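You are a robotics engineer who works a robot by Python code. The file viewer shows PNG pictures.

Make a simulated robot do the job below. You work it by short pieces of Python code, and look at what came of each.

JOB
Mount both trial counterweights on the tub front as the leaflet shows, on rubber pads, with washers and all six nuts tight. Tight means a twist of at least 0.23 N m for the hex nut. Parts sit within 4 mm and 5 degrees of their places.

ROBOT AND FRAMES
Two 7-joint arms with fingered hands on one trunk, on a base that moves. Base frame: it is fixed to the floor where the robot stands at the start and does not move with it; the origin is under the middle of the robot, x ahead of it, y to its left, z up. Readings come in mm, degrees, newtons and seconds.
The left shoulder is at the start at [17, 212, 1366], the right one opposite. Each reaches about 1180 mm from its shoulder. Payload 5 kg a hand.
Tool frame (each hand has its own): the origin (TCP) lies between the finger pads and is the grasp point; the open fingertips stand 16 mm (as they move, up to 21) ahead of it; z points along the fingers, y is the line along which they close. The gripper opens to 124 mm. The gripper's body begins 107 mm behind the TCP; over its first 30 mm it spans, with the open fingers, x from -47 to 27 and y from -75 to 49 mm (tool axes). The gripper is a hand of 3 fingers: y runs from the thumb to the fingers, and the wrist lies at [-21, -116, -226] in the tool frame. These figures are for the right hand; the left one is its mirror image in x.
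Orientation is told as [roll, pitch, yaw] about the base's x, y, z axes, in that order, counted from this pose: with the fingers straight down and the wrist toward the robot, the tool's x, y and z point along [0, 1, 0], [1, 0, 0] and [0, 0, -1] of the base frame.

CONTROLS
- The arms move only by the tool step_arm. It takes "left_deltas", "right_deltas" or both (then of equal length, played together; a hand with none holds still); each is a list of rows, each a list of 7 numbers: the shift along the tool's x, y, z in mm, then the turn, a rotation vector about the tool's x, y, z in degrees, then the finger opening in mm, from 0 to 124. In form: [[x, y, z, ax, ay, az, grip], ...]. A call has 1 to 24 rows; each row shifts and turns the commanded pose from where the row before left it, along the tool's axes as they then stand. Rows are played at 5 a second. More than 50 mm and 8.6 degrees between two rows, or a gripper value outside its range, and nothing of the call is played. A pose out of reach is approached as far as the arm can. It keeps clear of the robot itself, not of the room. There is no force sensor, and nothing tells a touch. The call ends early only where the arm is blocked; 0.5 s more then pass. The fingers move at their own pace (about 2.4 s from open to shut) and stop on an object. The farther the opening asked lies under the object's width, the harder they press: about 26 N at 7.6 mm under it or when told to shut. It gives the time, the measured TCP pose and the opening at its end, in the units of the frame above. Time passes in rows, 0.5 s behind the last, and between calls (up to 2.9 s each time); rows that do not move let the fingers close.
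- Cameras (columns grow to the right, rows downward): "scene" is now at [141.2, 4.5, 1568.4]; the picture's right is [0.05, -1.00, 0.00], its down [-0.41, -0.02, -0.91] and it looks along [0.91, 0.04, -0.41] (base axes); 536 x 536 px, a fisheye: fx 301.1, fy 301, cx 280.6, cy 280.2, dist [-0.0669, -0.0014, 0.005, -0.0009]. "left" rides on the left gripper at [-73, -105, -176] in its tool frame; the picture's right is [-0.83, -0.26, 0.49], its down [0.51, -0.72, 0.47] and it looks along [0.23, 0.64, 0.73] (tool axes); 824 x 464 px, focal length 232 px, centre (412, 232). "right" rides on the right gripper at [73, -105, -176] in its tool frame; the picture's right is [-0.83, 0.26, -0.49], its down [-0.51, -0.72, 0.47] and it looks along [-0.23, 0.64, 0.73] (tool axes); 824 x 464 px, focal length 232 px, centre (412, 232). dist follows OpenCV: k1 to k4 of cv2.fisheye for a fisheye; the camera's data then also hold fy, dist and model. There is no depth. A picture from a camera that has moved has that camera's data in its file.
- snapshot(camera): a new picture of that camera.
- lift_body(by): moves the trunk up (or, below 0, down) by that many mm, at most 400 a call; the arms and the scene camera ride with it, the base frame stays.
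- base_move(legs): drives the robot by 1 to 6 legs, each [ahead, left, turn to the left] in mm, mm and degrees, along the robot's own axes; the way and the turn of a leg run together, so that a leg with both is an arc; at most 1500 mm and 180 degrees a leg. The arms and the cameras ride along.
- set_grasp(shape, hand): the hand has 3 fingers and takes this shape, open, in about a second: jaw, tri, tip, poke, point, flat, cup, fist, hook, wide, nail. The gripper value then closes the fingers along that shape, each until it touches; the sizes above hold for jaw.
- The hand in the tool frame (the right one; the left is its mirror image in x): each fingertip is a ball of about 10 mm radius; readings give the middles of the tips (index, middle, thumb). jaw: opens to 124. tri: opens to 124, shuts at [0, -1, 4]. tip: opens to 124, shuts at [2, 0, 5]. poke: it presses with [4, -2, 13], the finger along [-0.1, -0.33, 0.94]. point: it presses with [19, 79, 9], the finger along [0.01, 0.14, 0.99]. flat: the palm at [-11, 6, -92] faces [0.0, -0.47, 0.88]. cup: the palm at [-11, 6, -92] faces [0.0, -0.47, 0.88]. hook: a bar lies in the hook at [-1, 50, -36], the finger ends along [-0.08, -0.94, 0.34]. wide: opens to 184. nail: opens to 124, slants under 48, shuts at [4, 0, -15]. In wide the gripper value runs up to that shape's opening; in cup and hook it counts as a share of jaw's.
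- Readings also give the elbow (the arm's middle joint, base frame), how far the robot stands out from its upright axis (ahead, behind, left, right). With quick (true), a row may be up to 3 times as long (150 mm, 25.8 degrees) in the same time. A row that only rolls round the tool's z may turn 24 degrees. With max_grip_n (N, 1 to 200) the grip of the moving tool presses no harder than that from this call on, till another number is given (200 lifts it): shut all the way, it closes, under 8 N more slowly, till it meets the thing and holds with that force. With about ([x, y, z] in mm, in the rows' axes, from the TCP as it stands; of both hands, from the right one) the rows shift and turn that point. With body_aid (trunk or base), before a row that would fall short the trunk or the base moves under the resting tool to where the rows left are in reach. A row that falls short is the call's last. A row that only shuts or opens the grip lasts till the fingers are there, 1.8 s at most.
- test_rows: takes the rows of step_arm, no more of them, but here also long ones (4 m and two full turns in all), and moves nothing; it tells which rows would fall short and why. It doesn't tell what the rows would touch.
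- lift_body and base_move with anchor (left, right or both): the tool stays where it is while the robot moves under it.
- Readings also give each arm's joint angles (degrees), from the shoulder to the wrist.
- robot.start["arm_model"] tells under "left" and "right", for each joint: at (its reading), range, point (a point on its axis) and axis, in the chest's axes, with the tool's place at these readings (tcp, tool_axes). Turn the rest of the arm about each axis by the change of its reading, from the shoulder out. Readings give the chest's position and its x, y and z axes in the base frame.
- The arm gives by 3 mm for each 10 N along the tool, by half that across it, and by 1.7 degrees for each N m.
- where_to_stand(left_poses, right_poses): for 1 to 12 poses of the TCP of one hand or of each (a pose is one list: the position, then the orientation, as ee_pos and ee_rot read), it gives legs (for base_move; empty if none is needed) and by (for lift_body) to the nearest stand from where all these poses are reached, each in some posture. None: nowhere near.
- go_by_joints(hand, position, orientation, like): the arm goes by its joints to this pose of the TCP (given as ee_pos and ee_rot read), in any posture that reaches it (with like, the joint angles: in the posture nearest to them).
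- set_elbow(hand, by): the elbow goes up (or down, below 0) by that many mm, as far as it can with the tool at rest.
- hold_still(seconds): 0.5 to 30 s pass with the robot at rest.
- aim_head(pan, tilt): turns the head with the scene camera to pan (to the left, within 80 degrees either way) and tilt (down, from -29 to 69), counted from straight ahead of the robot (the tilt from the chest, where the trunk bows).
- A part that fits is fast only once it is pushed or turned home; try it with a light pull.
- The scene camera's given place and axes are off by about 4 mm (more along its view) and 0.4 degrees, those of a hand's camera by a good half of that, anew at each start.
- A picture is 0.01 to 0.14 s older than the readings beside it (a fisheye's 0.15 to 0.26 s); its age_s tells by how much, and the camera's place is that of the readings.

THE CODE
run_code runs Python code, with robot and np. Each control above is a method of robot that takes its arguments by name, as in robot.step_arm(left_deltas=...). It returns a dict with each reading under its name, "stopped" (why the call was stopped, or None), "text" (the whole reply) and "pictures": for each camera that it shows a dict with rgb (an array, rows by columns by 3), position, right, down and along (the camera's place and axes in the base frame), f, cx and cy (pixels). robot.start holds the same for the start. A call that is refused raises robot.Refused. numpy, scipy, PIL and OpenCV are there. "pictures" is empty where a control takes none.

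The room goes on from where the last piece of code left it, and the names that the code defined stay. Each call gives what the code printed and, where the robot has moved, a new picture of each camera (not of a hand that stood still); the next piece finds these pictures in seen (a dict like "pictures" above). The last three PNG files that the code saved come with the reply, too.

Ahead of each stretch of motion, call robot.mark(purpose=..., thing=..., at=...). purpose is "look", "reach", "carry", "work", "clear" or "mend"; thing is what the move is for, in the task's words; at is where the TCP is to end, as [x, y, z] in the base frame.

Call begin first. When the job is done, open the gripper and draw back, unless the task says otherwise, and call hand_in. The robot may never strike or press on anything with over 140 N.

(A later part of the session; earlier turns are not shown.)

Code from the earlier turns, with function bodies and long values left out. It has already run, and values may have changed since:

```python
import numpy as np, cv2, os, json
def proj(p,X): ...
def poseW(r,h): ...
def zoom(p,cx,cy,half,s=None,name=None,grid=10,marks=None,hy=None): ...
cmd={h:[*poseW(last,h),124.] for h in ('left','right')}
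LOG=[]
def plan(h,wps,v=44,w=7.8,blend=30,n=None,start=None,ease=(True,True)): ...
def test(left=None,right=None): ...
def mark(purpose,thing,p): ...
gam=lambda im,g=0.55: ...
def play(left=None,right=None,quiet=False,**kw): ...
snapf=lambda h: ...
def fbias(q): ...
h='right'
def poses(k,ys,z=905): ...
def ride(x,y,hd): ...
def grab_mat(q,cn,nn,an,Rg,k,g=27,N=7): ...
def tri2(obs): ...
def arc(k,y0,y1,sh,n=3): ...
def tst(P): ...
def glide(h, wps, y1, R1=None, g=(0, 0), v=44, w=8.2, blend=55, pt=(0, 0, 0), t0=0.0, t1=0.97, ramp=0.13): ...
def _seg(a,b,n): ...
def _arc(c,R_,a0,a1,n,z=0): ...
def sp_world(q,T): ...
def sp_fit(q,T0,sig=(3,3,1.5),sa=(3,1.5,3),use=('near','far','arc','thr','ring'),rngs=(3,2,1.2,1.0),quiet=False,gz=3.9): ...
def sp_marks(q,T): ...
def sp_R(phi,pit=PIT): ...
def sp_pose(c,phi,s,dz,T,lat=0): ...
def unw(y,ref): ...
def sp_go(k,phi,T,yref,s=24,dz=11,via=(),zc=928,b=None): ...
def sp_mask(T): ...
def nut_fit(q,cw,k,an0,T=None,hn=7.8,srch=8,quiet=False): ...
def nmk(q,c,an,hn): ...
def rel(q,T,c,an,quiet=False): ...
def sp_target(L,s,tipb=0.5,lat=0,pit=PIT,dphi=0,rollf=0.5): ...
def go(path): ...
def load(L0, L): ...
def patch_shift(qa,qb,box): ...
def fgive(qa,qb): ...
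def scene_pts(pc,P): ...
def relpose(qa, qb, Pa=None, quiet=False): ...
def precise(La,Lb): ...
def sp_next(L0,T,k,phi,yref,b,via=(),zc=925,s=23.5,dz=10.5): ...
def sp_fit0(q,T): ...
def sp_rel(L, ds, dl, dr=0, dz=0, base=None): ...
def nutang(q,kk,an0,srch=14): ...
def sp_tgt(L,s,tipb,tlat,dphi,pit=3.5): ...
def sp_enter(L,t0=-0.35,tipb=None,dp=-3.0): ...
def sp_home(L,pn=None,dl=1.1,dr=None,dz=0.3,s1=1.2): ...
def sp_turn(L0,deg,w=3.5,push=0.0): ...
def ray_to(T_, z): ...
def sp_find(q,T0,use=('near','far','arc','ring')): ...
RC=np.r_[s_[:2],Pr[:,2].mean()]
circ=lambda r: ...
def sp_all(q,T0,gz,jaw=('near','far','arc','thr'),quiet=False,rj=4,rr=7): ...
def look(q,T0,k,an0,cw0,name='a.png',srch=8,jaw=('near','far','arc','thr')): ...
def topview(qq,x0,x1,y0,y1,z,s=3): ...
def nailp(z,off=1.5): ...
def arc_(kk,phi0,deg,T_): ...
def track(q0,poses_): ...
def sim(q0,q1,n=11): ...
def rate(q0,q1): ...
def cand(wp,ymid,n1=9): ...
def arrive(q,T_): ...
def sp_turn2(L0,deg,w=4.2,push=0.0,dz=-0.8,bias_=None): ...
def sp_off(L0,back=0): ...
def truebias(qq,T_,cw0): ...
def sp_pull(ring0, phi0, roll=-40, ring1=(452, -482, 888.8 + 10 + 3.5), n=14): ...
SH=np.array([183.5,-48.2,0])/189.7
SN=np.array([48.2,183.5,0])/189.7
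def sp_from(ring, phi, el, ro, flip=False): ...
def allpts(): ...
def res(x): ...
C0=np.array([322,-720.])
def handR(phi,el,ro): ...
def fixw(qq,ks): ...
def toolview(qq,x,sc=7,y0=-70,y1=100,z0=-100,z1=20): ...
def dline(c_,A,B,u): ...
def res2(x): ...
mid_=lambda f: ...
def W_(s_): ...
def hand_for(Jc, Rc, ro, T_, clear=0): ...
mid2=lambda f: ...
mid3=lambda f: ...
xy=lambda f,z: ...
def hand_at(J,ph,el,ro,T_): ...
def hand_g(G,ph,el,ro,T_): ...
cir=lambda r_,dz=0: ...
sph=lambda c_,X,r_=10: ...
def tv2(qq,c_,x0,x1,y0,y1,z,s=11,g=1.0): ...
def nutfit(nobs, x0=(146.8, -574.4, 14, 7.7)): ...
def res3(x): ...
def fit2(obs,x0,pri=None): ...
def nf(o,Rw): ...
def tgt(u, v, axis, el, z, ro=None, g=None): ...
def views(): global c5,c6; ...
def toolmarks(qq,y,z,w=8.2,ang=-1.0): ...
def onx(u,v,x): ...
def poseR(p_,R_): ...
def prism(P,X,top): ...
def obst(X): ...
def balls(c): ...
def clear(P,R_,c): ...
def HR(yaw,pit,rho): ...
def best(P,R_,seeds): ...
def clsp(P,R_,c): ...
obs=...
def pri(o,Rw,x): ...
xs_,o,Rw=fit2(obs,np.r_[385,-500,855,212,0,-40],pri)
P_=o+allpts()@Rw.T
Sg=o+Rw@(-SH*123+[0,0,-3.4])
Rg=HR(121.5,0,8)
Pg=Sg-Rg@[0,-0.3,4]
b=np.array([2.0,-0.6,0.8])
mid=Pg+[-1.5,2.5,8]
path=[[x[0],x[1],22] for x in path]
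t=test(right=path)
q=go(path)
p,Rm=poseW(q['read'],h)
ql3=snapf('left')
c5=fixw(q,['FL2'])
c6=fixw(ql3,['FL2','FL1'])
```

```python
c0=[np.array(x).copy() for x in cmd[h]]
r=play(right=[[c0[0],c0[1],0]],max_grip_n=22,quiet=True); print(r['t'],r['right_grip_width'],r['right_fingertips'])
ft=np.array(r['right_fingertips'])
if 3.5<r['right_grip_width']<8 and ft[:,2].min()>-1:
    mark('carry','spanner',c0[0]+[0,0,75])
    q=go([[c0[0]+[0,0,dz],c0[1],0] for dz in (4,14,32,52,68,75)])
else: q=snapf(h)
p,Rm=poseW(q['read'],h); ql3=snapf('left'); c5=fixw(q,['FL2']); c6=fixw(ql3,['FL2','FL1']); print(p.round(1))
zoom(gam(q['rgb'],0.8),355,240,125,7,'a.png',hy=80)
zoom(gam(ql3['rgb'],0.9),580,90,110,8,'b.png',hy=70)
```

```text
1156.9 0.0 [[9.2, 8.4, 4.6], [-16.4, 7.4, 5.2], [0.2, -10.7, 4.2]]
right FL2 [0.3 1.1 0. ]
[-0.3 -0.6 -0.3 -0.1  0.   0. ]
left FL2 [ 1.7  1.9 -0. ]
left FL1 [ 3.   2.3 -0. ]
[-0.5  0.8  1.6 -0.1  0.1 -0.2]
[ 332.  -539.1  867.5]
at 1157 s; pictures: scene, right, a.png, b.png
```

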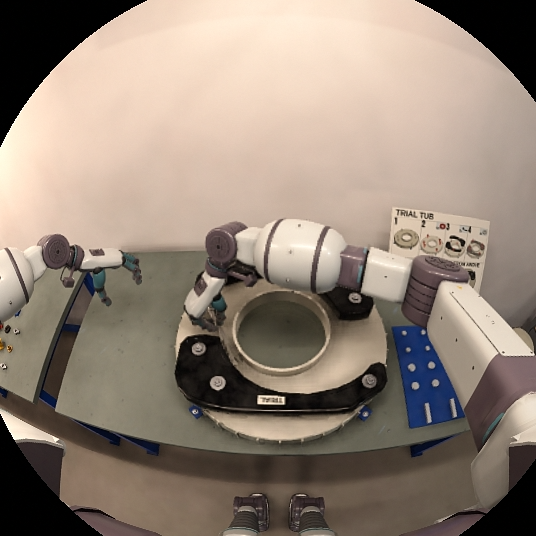

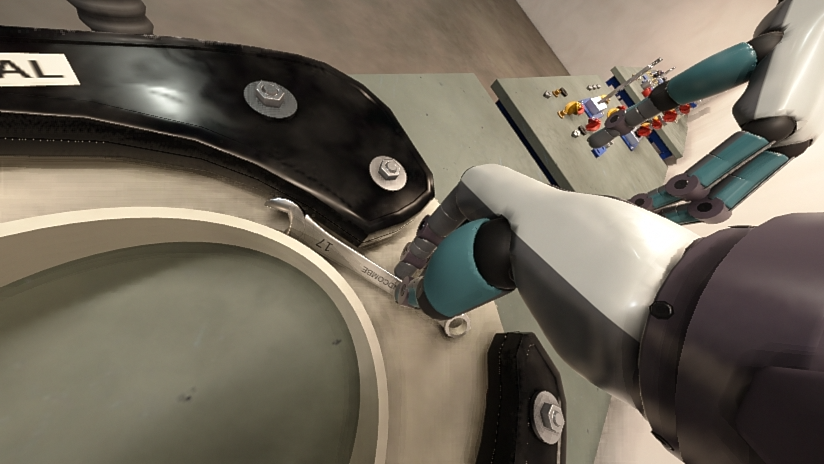

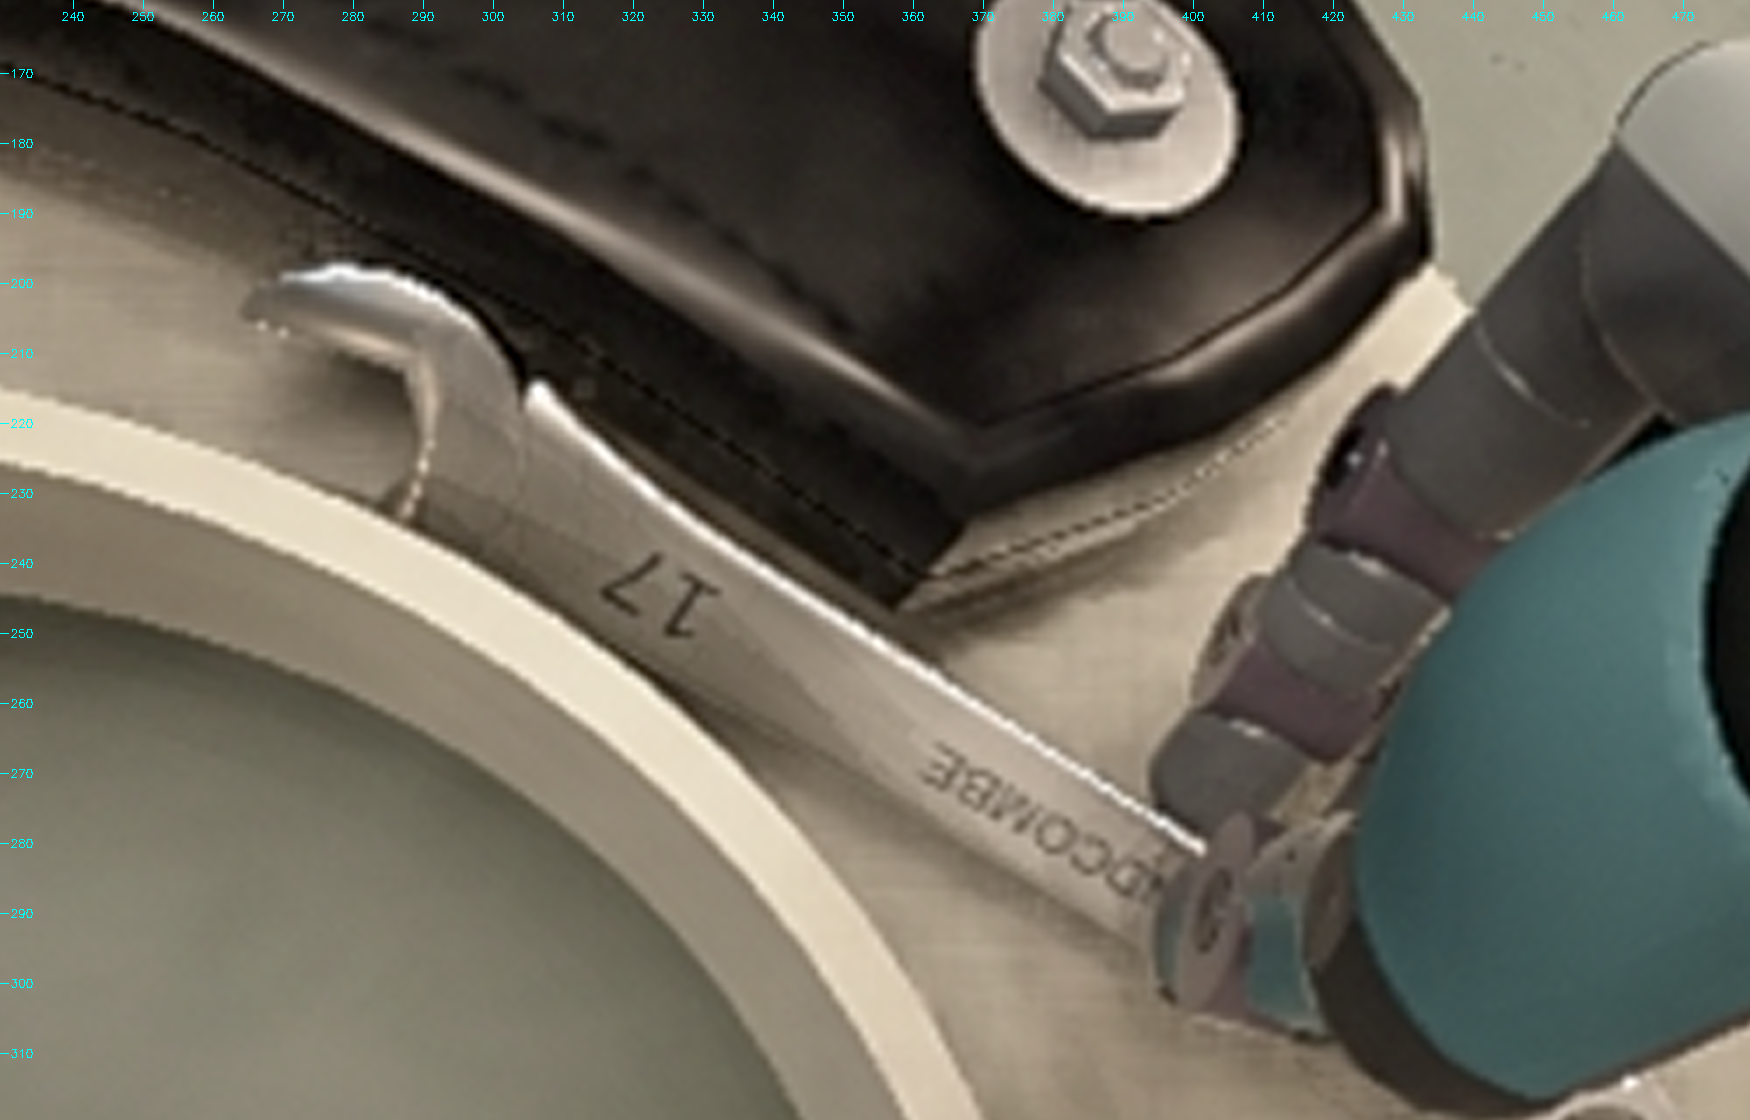

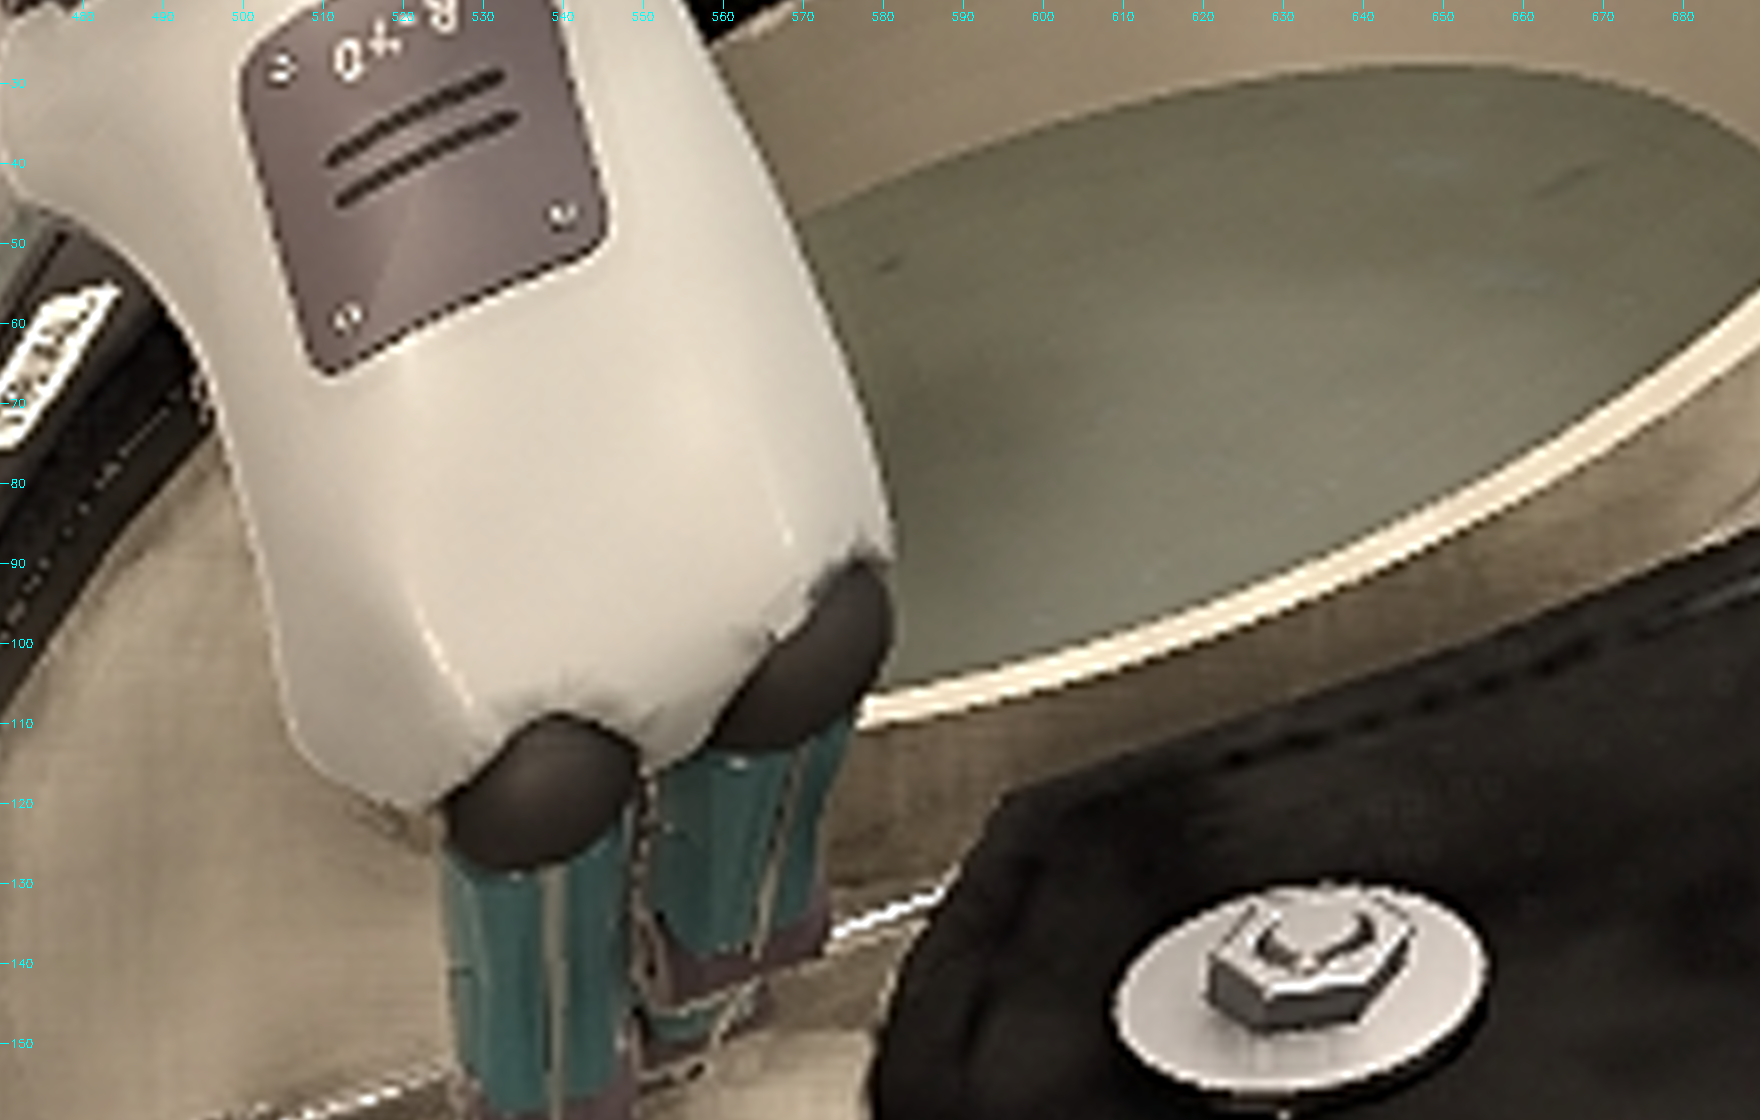

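```python
zoom(gam(q['rgb'],0.9),295,220,40,20,'a.png',hy=28,marks=proj(c5,P_))
zoom(gam(q['rgb'],0.9),430,305,50,17,'b.png',hy=36,marks=proj(c5,P_))
zoom(gam(ql3['rgb'],0.9),540,152,60,15,'c.png',hy=30,marks=proj(c6,P_))
print(q['read']['text'][-900:])
```

```text
80.3, 966.2]
left_ee_rot: [0.1, -0.4, 1.4]
left_grip_width: 89.8
left_shape: jaw
left_fingertips: [[-8.0, 53.8, 5.0], [14.6, 53.6, 5.1], [-0.4, -54.6, 3.9]]
left_joint angles: [64.2, 79.3, -72.7, 103.7, 94.4, -39.6, -23.9]
left_elbow: [488.9, -215.9, 1310.2]
right_ee_pos: [1154.0, -294.9, 867.5]
right_ee_rot: [-0.7, 8.3, 162.1]
right_grip_width: 0.0
right_shape: jaw
right_fingertips: [[9.2, 8.4, 4.6], [-16.4, 7.4, 5.2], [0.2, -10.7, 4.2]]
right_joint angles: [72.0, 12.9, -84.9, 81.9, 87.8, -67.8, -57.4]
right_elbow: [1362.2, -724.7, 1157.7]
right joints allow a turn about the tool's z of: [150.0, -130.0]
trunk travel left (down, up): [-553.0, 10.0]
robot x, y, heading: [846.1, -796.5, 41.6]
stands out: [688.0, 260.0, 754.0, 363.0]
chest position: [840.8, -808.5, 1374.7]
chest axes: [[0.738, 0.6567, -0.1549], [-0.6647, 0.7471, 0.0004], [0.116, 0.1027, 0.9879]]
head pan, tilt: [-0.1, 48.0]
at 1157 s; pictures: a.png, b.png, c.png
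```

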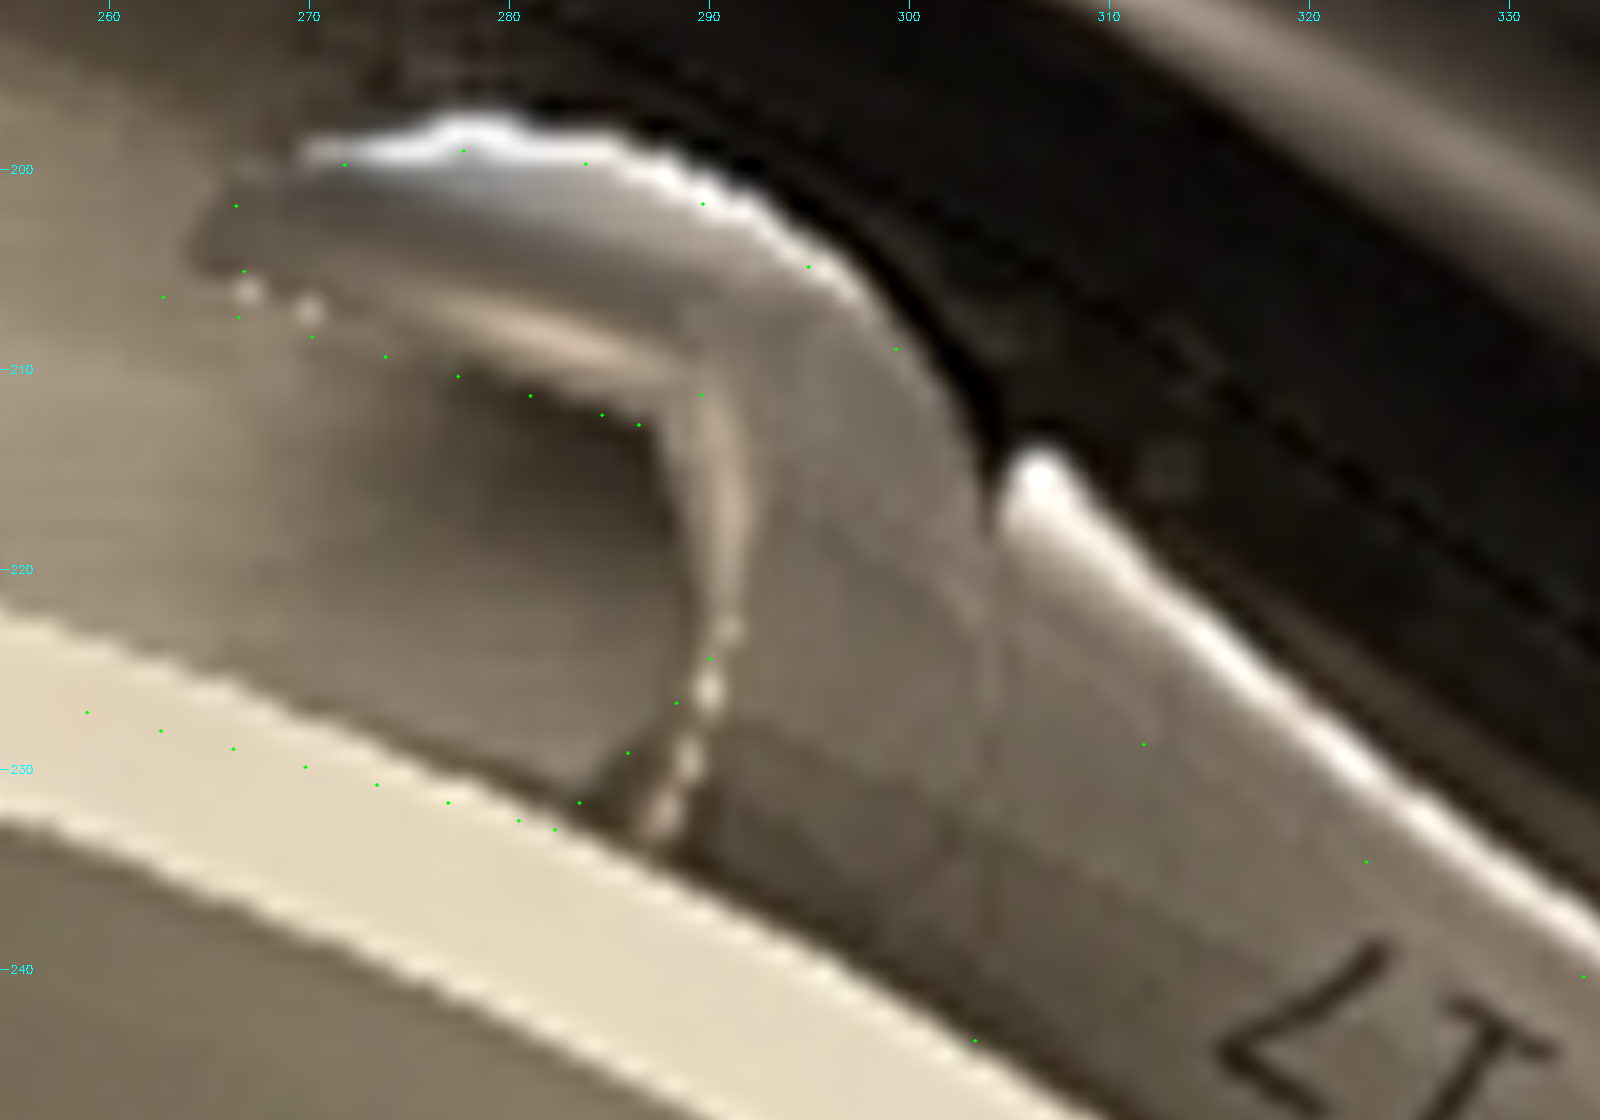

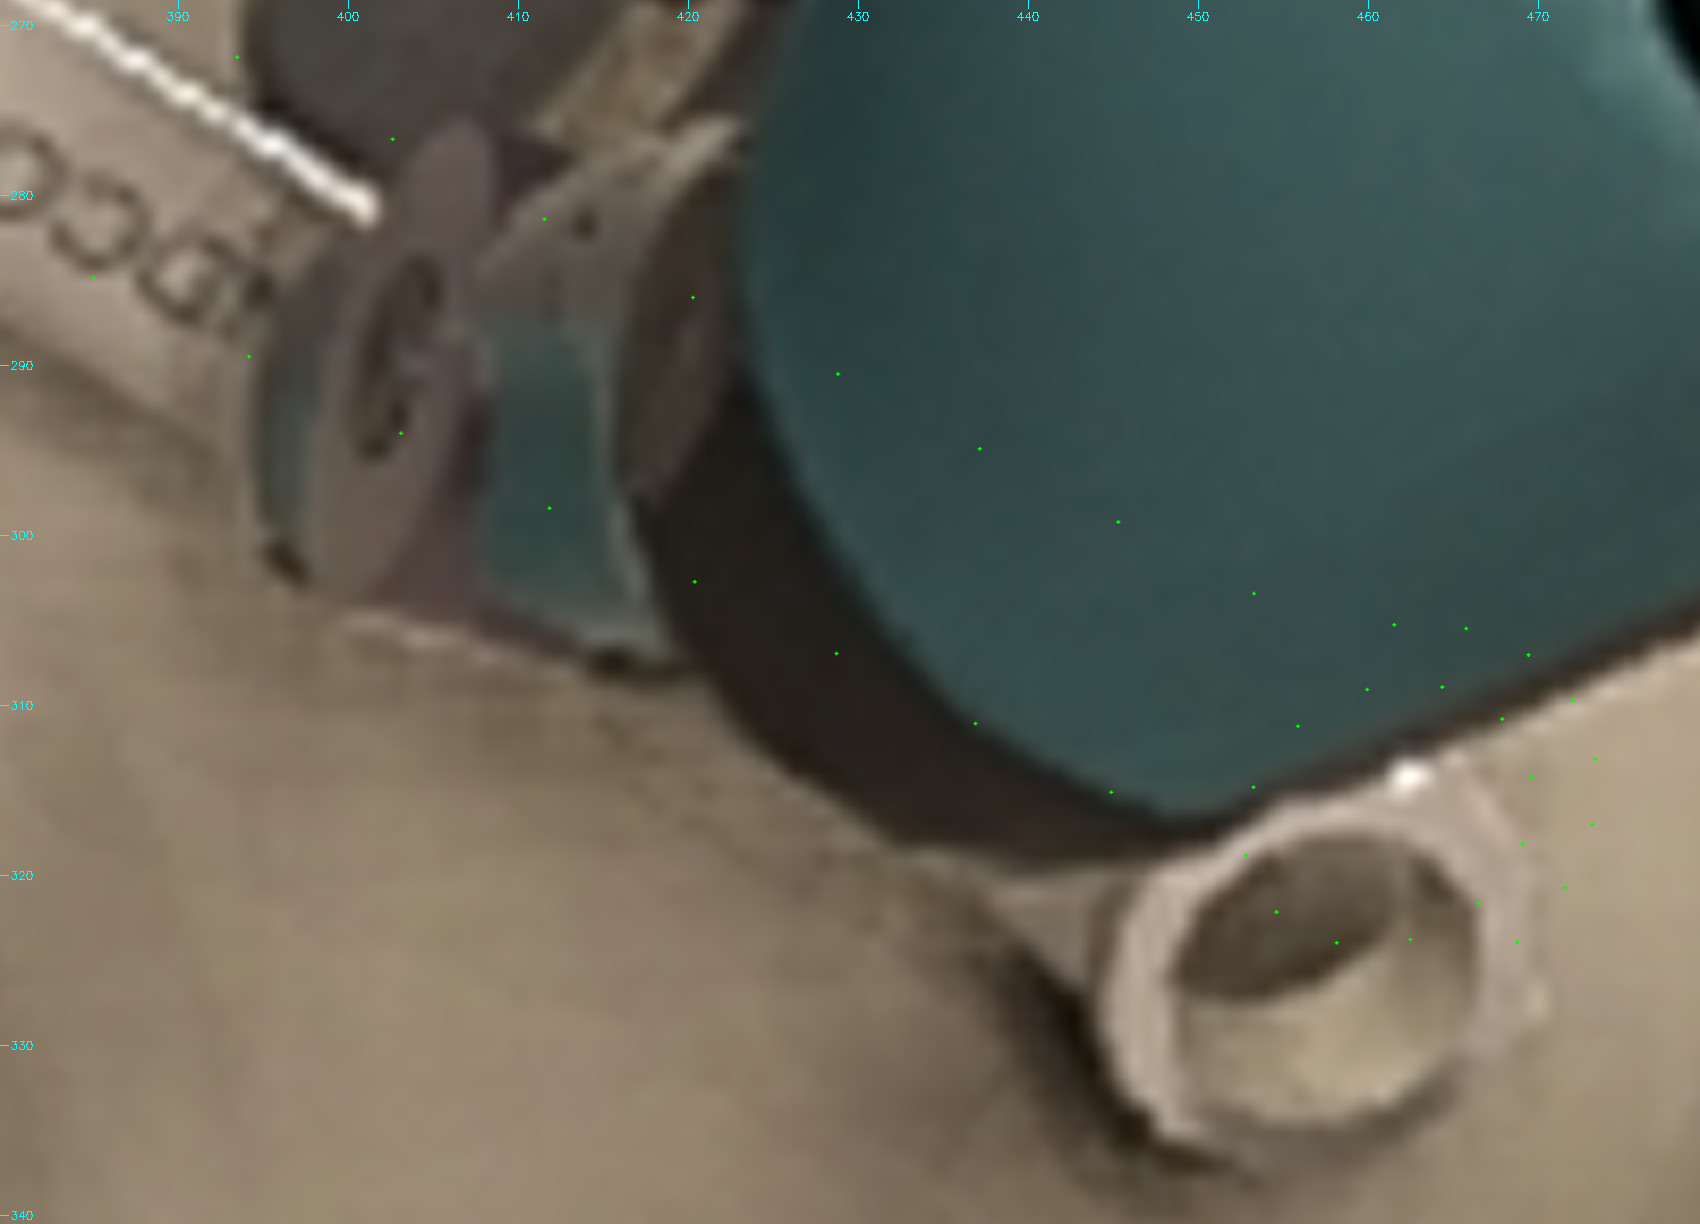

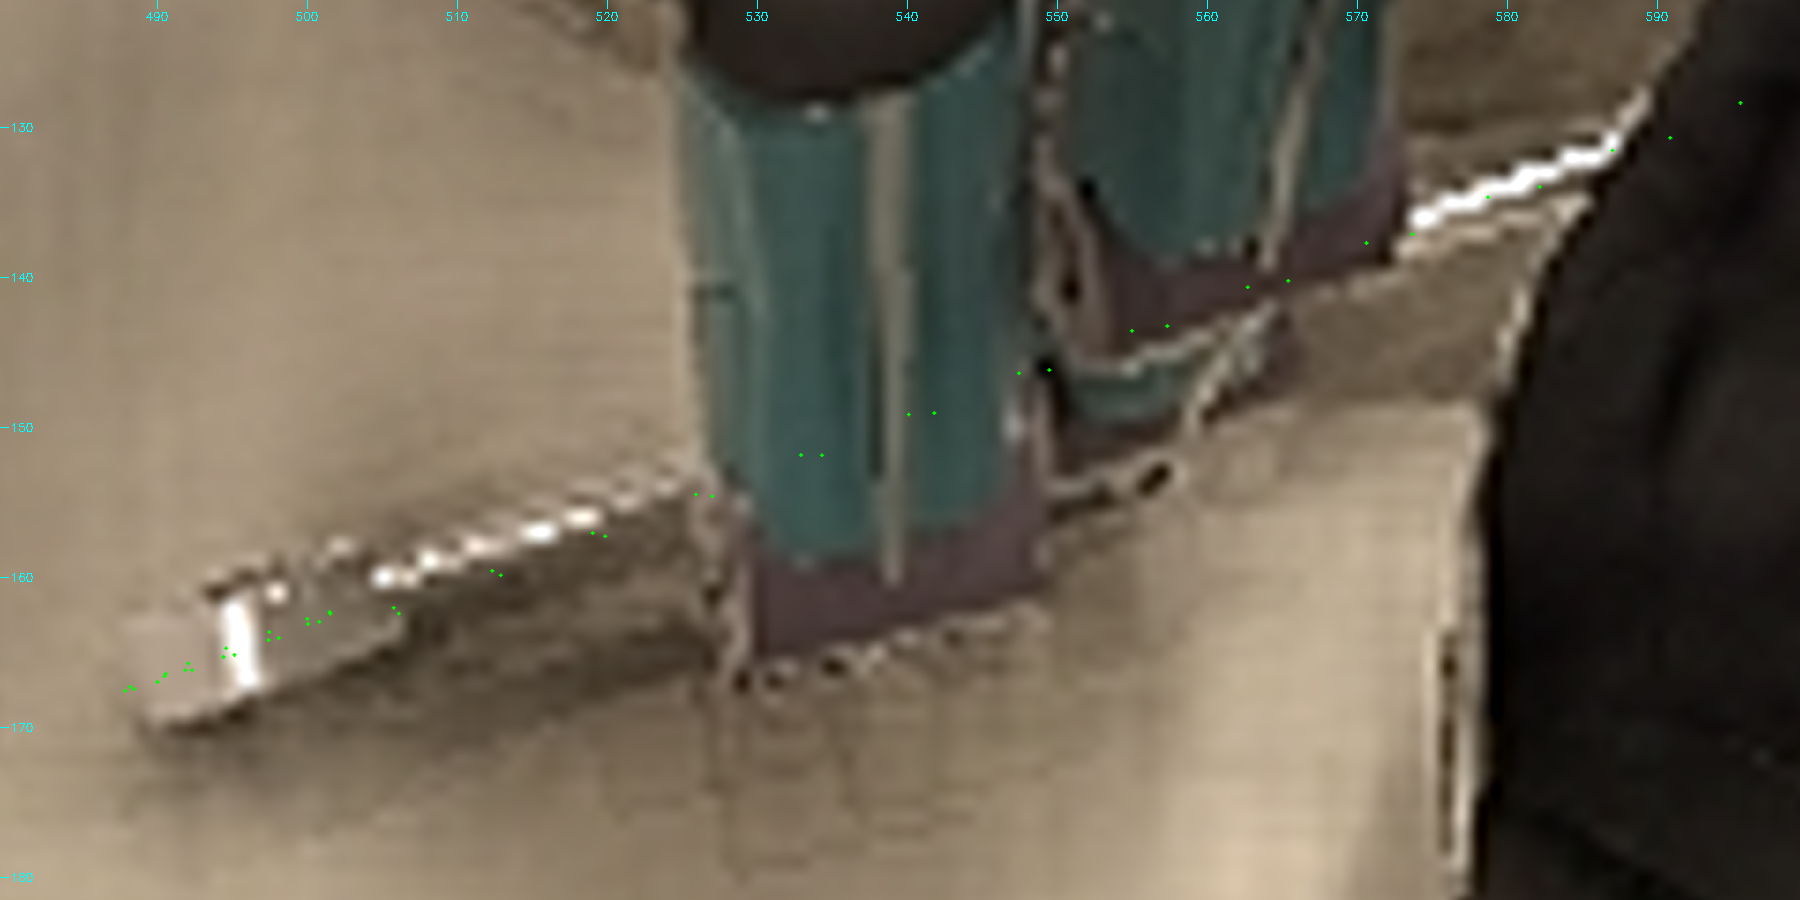

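```python
obs=[(c5,[12.9,-8.8,0],(264.5,205)),(c5,[-4.9,-8.8,0],(289,211.5)),(c5,RC,(457.6,326.1)),(c6,RC,(497.5,160))]
def pri(o,Rw,x):
    def L(sg,z,a=50,b=170): return o+Rw@(-SH*a+SN*sg*W_(a)+[0,0,z]),o+Rw@(-SH*b+SN*sg*W_(b)+[0,0,z])
    return [dline(c5,*L(-1,-1.5),(400.5,280.3)),dline(c5,*L(-1,-1.5),(350,249.5)),dline(c5,*L(1,-1.5),(385,291.5)),dline(c5,*L(1,-1.5),(350,273)),dline(c6,*L(-1,-1.8),(582,133.2)),dline(c6,*L(-1,-1.8),(515,157))]
xs_,o,Rw=fit2(obs,xs_,pri)
P_=o+allpts()@Rw.T; SPW=(o.copy(),Rw.copy())
for a in (0,30,50,86,113,123,137,190): X=o+Rw@(-SH*a+[0,0,-3.4]); print(a,X.round(1),'r',np.linalg.norm(X[:2]-C0).round(1),'tool',(Rm.T@(X-p)).round(1))
for X in np.array(q['read']['right_fingertips']):
    d=Rw.T@(p+Rm@X-o); print('tip: along',round(-d@SH,1),'across',round(d@SN,1),'off the middle plane',round(d[2]+3.4,1), (p+Rm@X).round(1))
tips=np.array([p+Rm@X for X in np.array(q['read']['right_fingertips'])])
zoom(gam(q['rgb'],0.8),365,265,125,7,'a.png',hy=85,marks=np.r_[proj(c5,P_),proj(c5,tips)])
zoom(gam(ql3['rgb'],0.9),540,152,60,15,'c.png',hy=30,marks=np.r_[proj(c6,P_),proj(c6,tips)])
```

```text
[ 395.5 -516.3  856.6  209.2   -0.2  -34.8] rms 0.83 jaw [ 229.5 -608.3  856. ] ring in tool [-66.   -8.3  17. ]
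axis 221.4; origin u -73.3 v -46.1 z -41.6; far tip u -57.9 v -46.3 z -38.6; near tip u -66.3 v -58.4 z -48.3
0 [ 228.5 -606.6  853.2] r 147.0 tool [123.6  -2.3  13.3]
30 [ 254.7 -591.9  853.1] r 144.7 tool [93.6 -3.2 13.9]
50 [ 272.2 -582.1  853. ] r 146.6 tool [73.7 -3.8 14.3]
86 [ 303.6 -564.5  852.9] r 156.5 tool [37.7 -5.  15. ]
113 [ 327.1 -551.3  852.8] r 168.7 tool [10.7 -5.8 15.5]
123 [ 335.9 -546.5  852.8] r 174.1 tool [ 0.7 -6.1 15.7]
137 [ 348.1 -539.6  852.7] r 182.3 tool [-13.3  -6.6  16. ]
190 [ 394.3 -513.7  852.6] r 218.6 tool [-66.3  -8.2  17.1]
tip: along 113.9 across -17.9 off the middle plane -1.7 [ 320.2 -537.3  861.6]
tip: along 139.5 across -17.7 off the middle plane -1.7 [ 342.7 -524.9  861.5]
tip: along 123.5 across -4.5 off the middle plane 11.5 [ 337.7 -548.7  864.8]
at 1157 s; pictures: a.png, c.png
```

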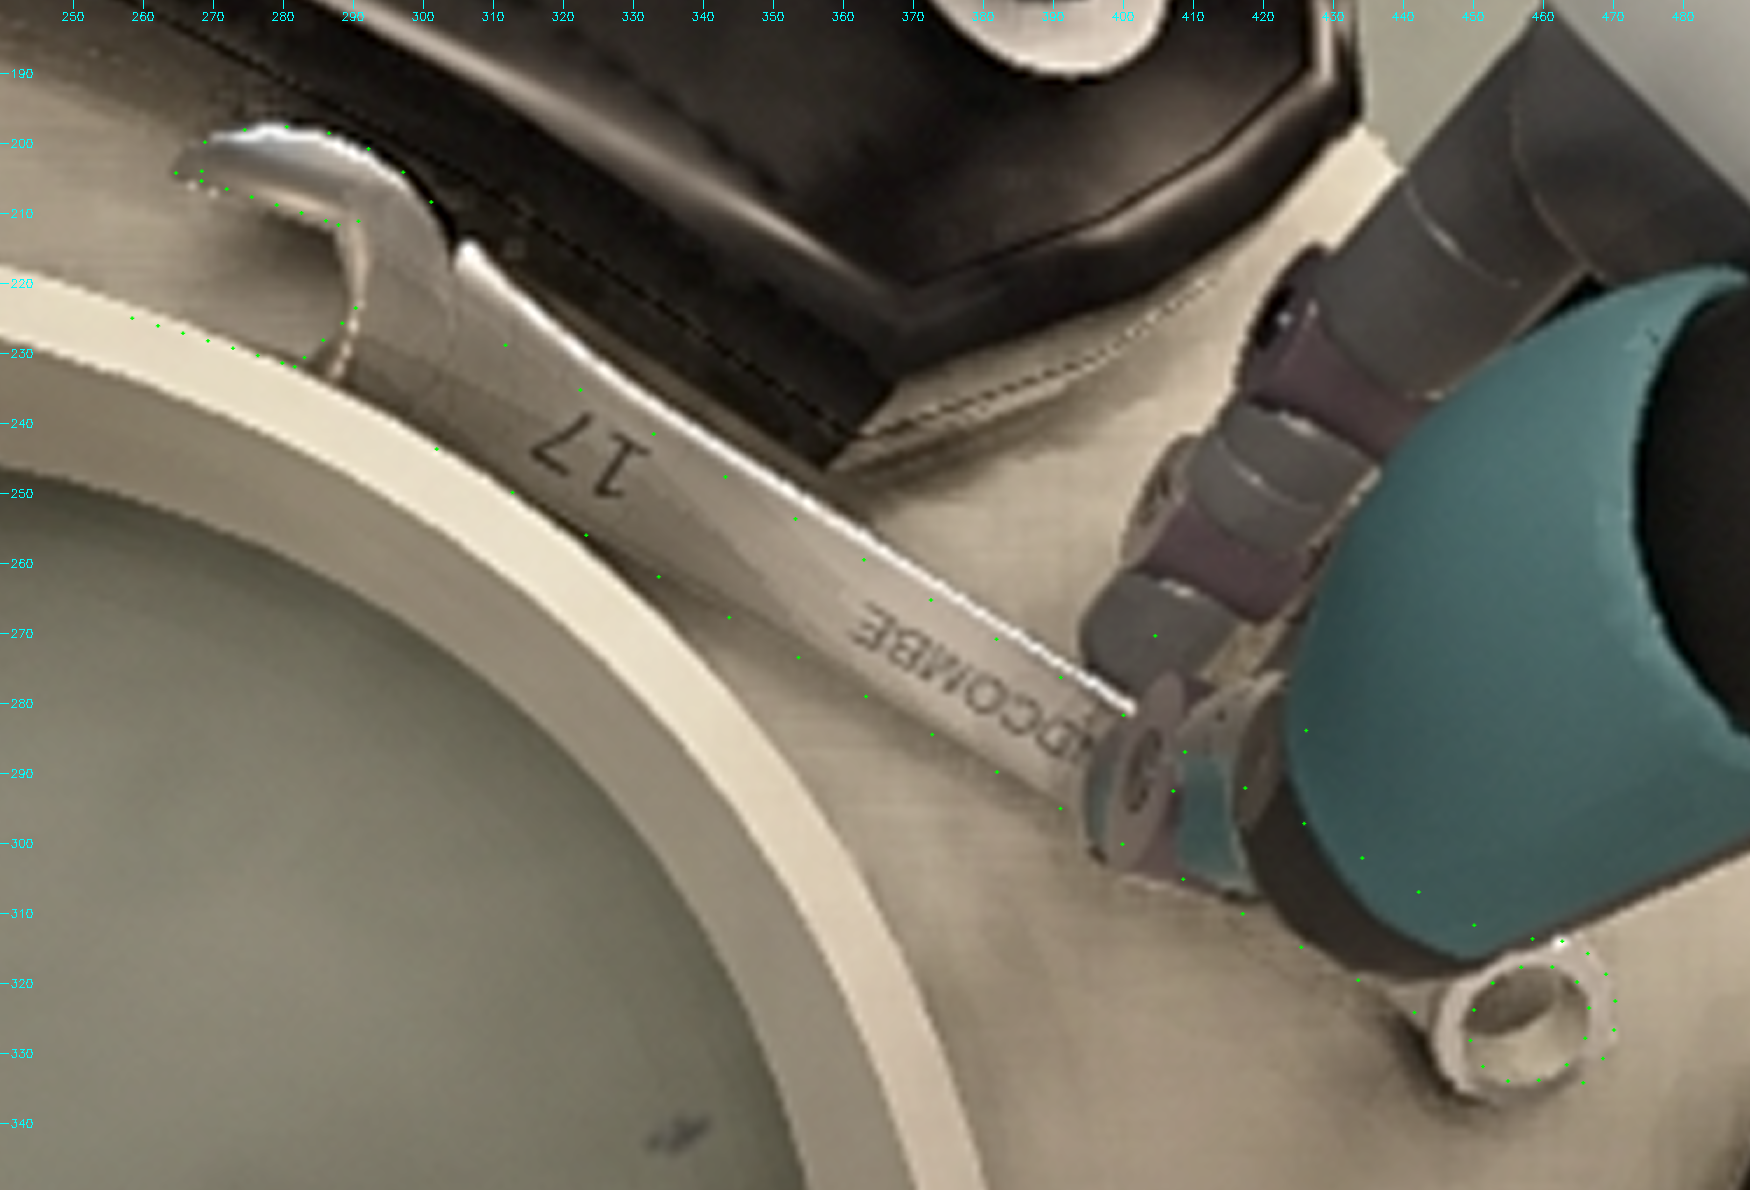

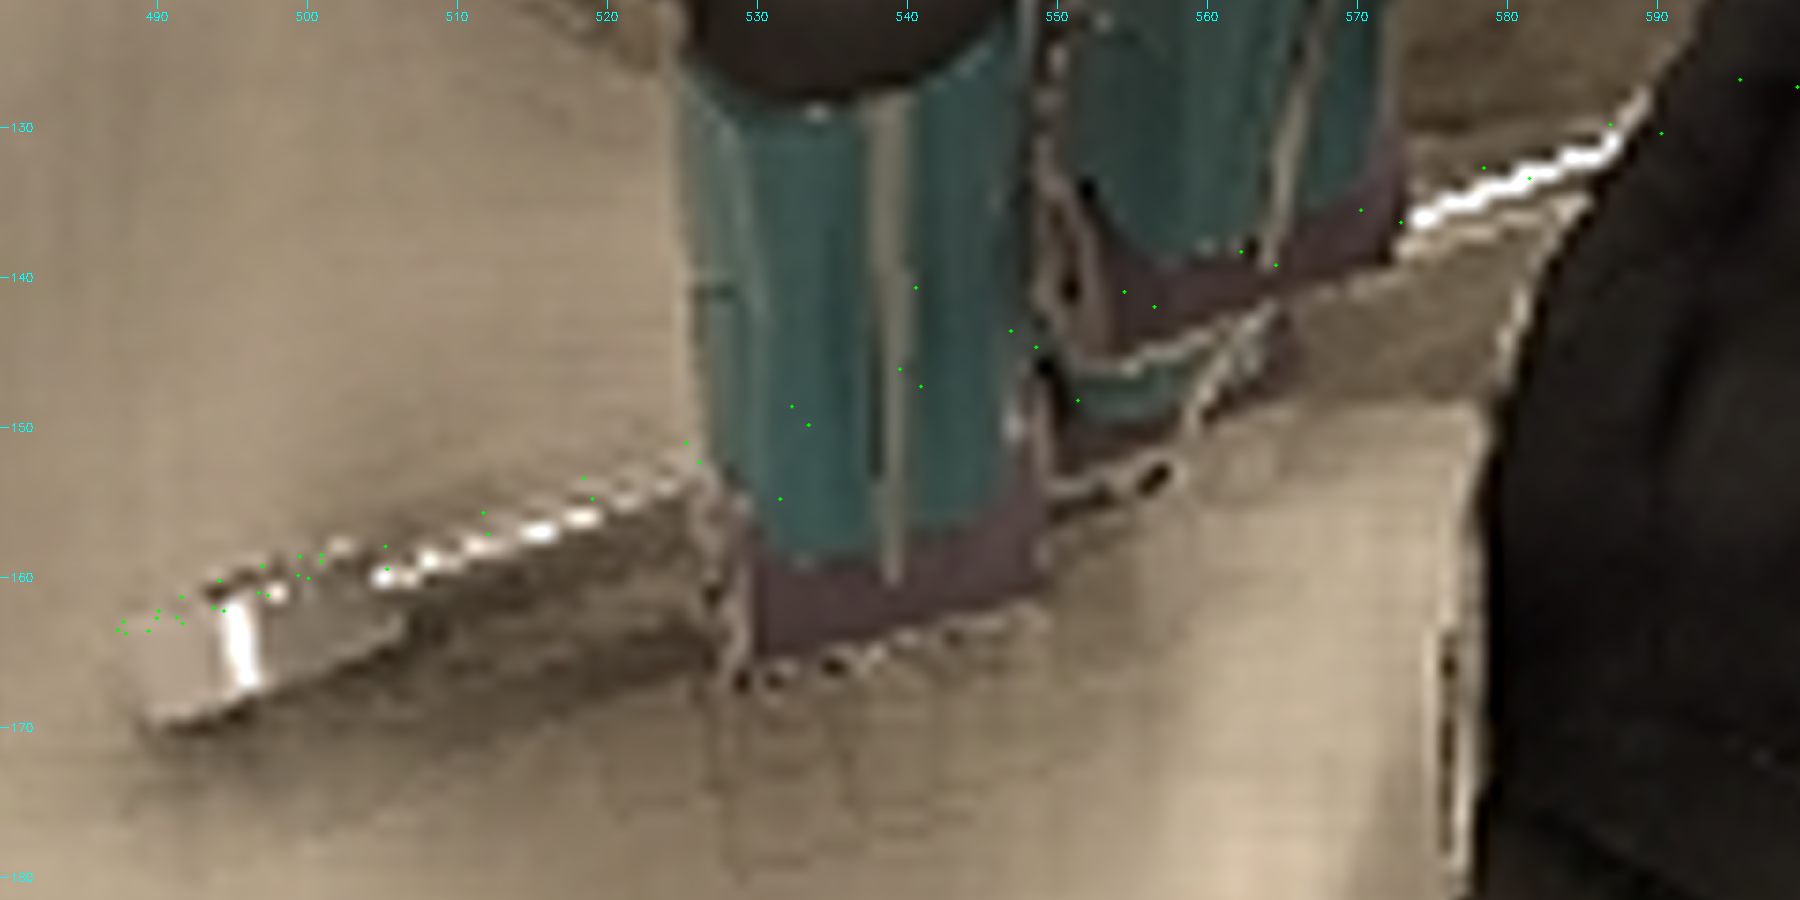

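```python
n=0
for l in LOG:
    if 'right_fingertips' in l and l['t']>760 and 1<l['right_grip_width']<17:
        n+=1
        if n%3==0 or 1076<l['t']<1090: print(l['t'],l['right_grip_width'],l['right_fingertips'])
```

```text
771.7 9.3 [[6.0, 12.8, -15.1], [-12.3, -2.2, -70.1], [3.8, -17.3, -16.1]]
783.6 9.3 [[5.9, 11.7, -14.2], [-13.1, -2.6, -71.9], [2.5, -18.4, -16.7]]
820.7 10.5 [[6.2, 14.0, -14.1], [-12.9, -2.7, -70.9], [2.2, -19.0, -16.8]]
844.9 8.6 [[5.9, 13.3, -14.0], [-12.8, -3.8, -65.2], [2.9, -18.2, -16.3]]
851.8 11.4 [[6.2, 13.4, -13.6], [-13.7, -3.6, -62.2], [3.1, -18.9, -16.7]]
858.7 11.0 [[6.2, 13.4, -13.6], [-13.4, -2.1, -71.0], [5.0, -19.1, -17.1]]
876.6 10.1 [[6.1, 12.5, -13.8], [-12.7, -2.8, -71.2], [1.9, -18.9, -17.1]]
913.0 9.9 [[6.4, 13.7, -13.6], [-12.1, -3.1, -71.2], [0.7, -18.2, -15.9]]
935.4 11.6 [[7.3, 13.8, 5.9], [-15.5, 14.4, 4.4], [-0.1, -16.7, 3.1]]
938.7 11.6 [[7.3, 13.8, 5.9], [-15.5, 14.4, 4.4], [-0.3, -18.0, 2.6]]
942.5 11.6 [[7.3, 13.8, 5.9], [-15.5, 14.4, 4.4], [-0.3, -18.0, 2.6]]
947.6 11.3 [[6.6, 13.7, 4.6], [-14.9, 14.1, 5.3], [-0.1, -17.9, 3.7]]
950.8 11.1 [[8.5, 14.3, 4.9], [-15.6, 13.8, 4.2], [0.2, -18.0, 3.4]]
955.5 11.2 [[8.5, 14.3, 4.9], [-15.8, 14.5, 4.3], [0.4, -16.9, 3.9]]
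959.8 10.7 [[9.2, 13.1, 5.5], [-14.7, 13.9, 3.7], [1.3, -17.5, 4.2]]
965.5 9.9 [[8.8, 12.5, 4.9], [-16.6, 14.3, 4.1], [-0.1, -15.3, 3.5]]
968.8 7.2 [[8.7, 7.1, 3.3], [-16.3, 6.5, 0.6], [1.0, -5.8, 0.0]]
985.5 10.3 [[5.1, 14.8, -13.4], [-13.5, -4.3, -63.7], [2.6, -15.7, -16.8]]
994.5 6.4 [[7.3, 12.6, -15.4], [-12.8, -2.7, -70.8], [3.1, -16.1, -15.4]]
1008.1 13.8 [[9.0, 15.5, 4.4], [-15.0, 16.0, 5.2], [0.7, -15.4, 3.1]]
1018.6 13.4 [[7.1, 16.3, 3.8], [-15.0, 16.0, 5.2], [0.2, -16.5, 3.6]]
1025.7 13.6 [[8.2, 14.7, 4.1], [-15.8, 16.0, 4.3], [0.1, -16.0, 2.2]]
1032.7 13.2 [[8.2, 14.7, 4.1], [-15.5, 16.2, 4.9], [0.5, -16.6, 2.8]]
1036.6 12.9 [[8.2, 14.7, 4.1], [-15.5, 16.2, 4.9], [0.3, -16.8, 2.9]]
1042.9 13.5 [[8.2, 14.7, 4.1], [-16.4, 15.1, 3.8], [1.2, -17.7, 3.2]]
1076.3 2.7 [[8.9, 10.0, 5.3], [-16.0, 9.7, 6.0], [0.1, -16.9, 3.7]]
1079.3 9.6 [[8.3, 9.0, 2.2], [-15.9, 13.5, 3.8], [0.9, -5.2, 0.5]]
1080.8 5.9 [[8.5, 8.3, 4.1], [-15.4, 12.1, 3.3], [1.7, -5.5, 1.3]]
1083.1 4.8 [[9.2, 7.7, 4.4], [-15.7, 10.9, 4.1], [0.8, -7.0, 1.5]]
1097.8 3.5 [[8.0, 14.5, 5.8], [-14.8, 14.7, 6.2], [-0.3, -17.4, 5.0]]
1147.5 14.0 [[8.6, 16.6, 5.2], [-16.2, 17.6, 5.0], [-0.2, -19.0, 3.9]]
at 1157 s; pictures: none, as the robot has not moved
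```

```python
SPP=np.array([o+Rw@(-SH*a+SN*sg*W_(a)*f+[0,0,-3.4]) for a in np.arange(20,200,2) for sg in (1,-1) for f in (0,0.7)])
Sg=o+Rw@(-SH*121+[0,0,-3.4]); Rg=HR(119,0,-3); Pg=Sg-Rg@[0,-0.5,3]; Pg[2]=855.4; b=np.array([1.5,-1.2,0.4])
path=[[Pg+[-1,3,10]-b,HR(120.5,0,4),25],[Pg+[0,0.5,8]-b,HR(119.5,0,0),25],[Pg+[0,0,4]-b,Rg,25],[Pg+[0,0,1]-b,Rg,25],[Pg-b,Rg,25]]
for x in path: print((x[0]+b).round(1),np.round(clear(x[0]+b,x[1],25),1),round(clsp(x[0]+b,x[1],25),1))
print([round(obst(Pg+Rg@np.array(X))-r_,1) for X,r_ in balls(25)])
t=test(right=path); assert 'every row' in t['text']
mark('mend','spanner',Pg)
q=go(path); p,Rm=poseW(q['read'],h); ql3=snapf('left'); c5=fixw(q,['FL2']); c6=fixw(ql3,['FL2','FL1']); print(p.round(1),'shaft in tool',(Rm.T@(Sg-p)).round(1))
tips=np.array([p+Rm@X for X in np.array(q['read']['right_fingertips'])]); print(tips.round(1))
zoom(gam(q['rgb'],0.8),365,255,125,7,'a.png',hy=85,marks=np.r_[proj(c5,P_),proj(c5,tips)])
zoom(gam(ql3['rgb'],0.9),540,152,60,15,'c.png',hy=30,marks=np.r_[proj(c6,P_),proj(c6,tips)])
```

```text
[ 333.  -544.1  865.4] [5.2 3. ] 8.3
[ 334.  -546.6  863.4] [ 6.1 15. ] 6.2
[ 334.  -547.1  859.4] [ 2.9 16. ] 5.7
[ 334.  -547.1  856.4] [ 0.6 16. ] 5.9
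[ 334.  -547.1  855.4] [-0.1 16. ] 5.8
[np.float64(1.1), np.float64(11.6), np.float64(12.6), np.float64(7.9), np.float64(17.8), np.float64(33.8), np.float64(62.8), np.float64(1.1), np.float64(11.6), np.float64(23.1), np.float64(31.6), np.float64(37.2), np.float64(47.7), np.float64(73.2), np.float64(0.2), np.float64(5.0), np.float64(-0.1), np.float64(17.9), np.float64(140.8)]
5 rows: every row is in reach
right fingertips at the last pose, as now bent (base frame): [[1150.0, -304.0, 851.0], [1158.0, -281.0, 851.0], [1170.0, -302.0, 851.0]]
t 1158.4 yaw 119.0 g 25.6 [[7.7, 21.2, 4.9], [-14.6, 22.0, 4.9], [0.0, -10.1, -1.1]] bias [0.1 2.3 9.1] dyaw -0.19
right FL2 [-0.5  0.2  0. ]
[ 0.2  0.  -0.1 -0.  -0.  -0. ]
left FL2 [ 1.9  2.2 -0. ]
left FL1 [ 3.1  2.7 -0. ]
[-0.7  0.5  1.4 -0.1  0.1 -0.2]
[ 332.6 -543.6  864.1] shaft in tool [ 0.6 -4.6 11.1]
[[ 315.6 -528.6  860.1]
 [ 334.7 -517.1  860.4]
 [ 337.4 -552.5  864.7]]
at 1160 s; pictures: scene, right, a.png, c.png
```

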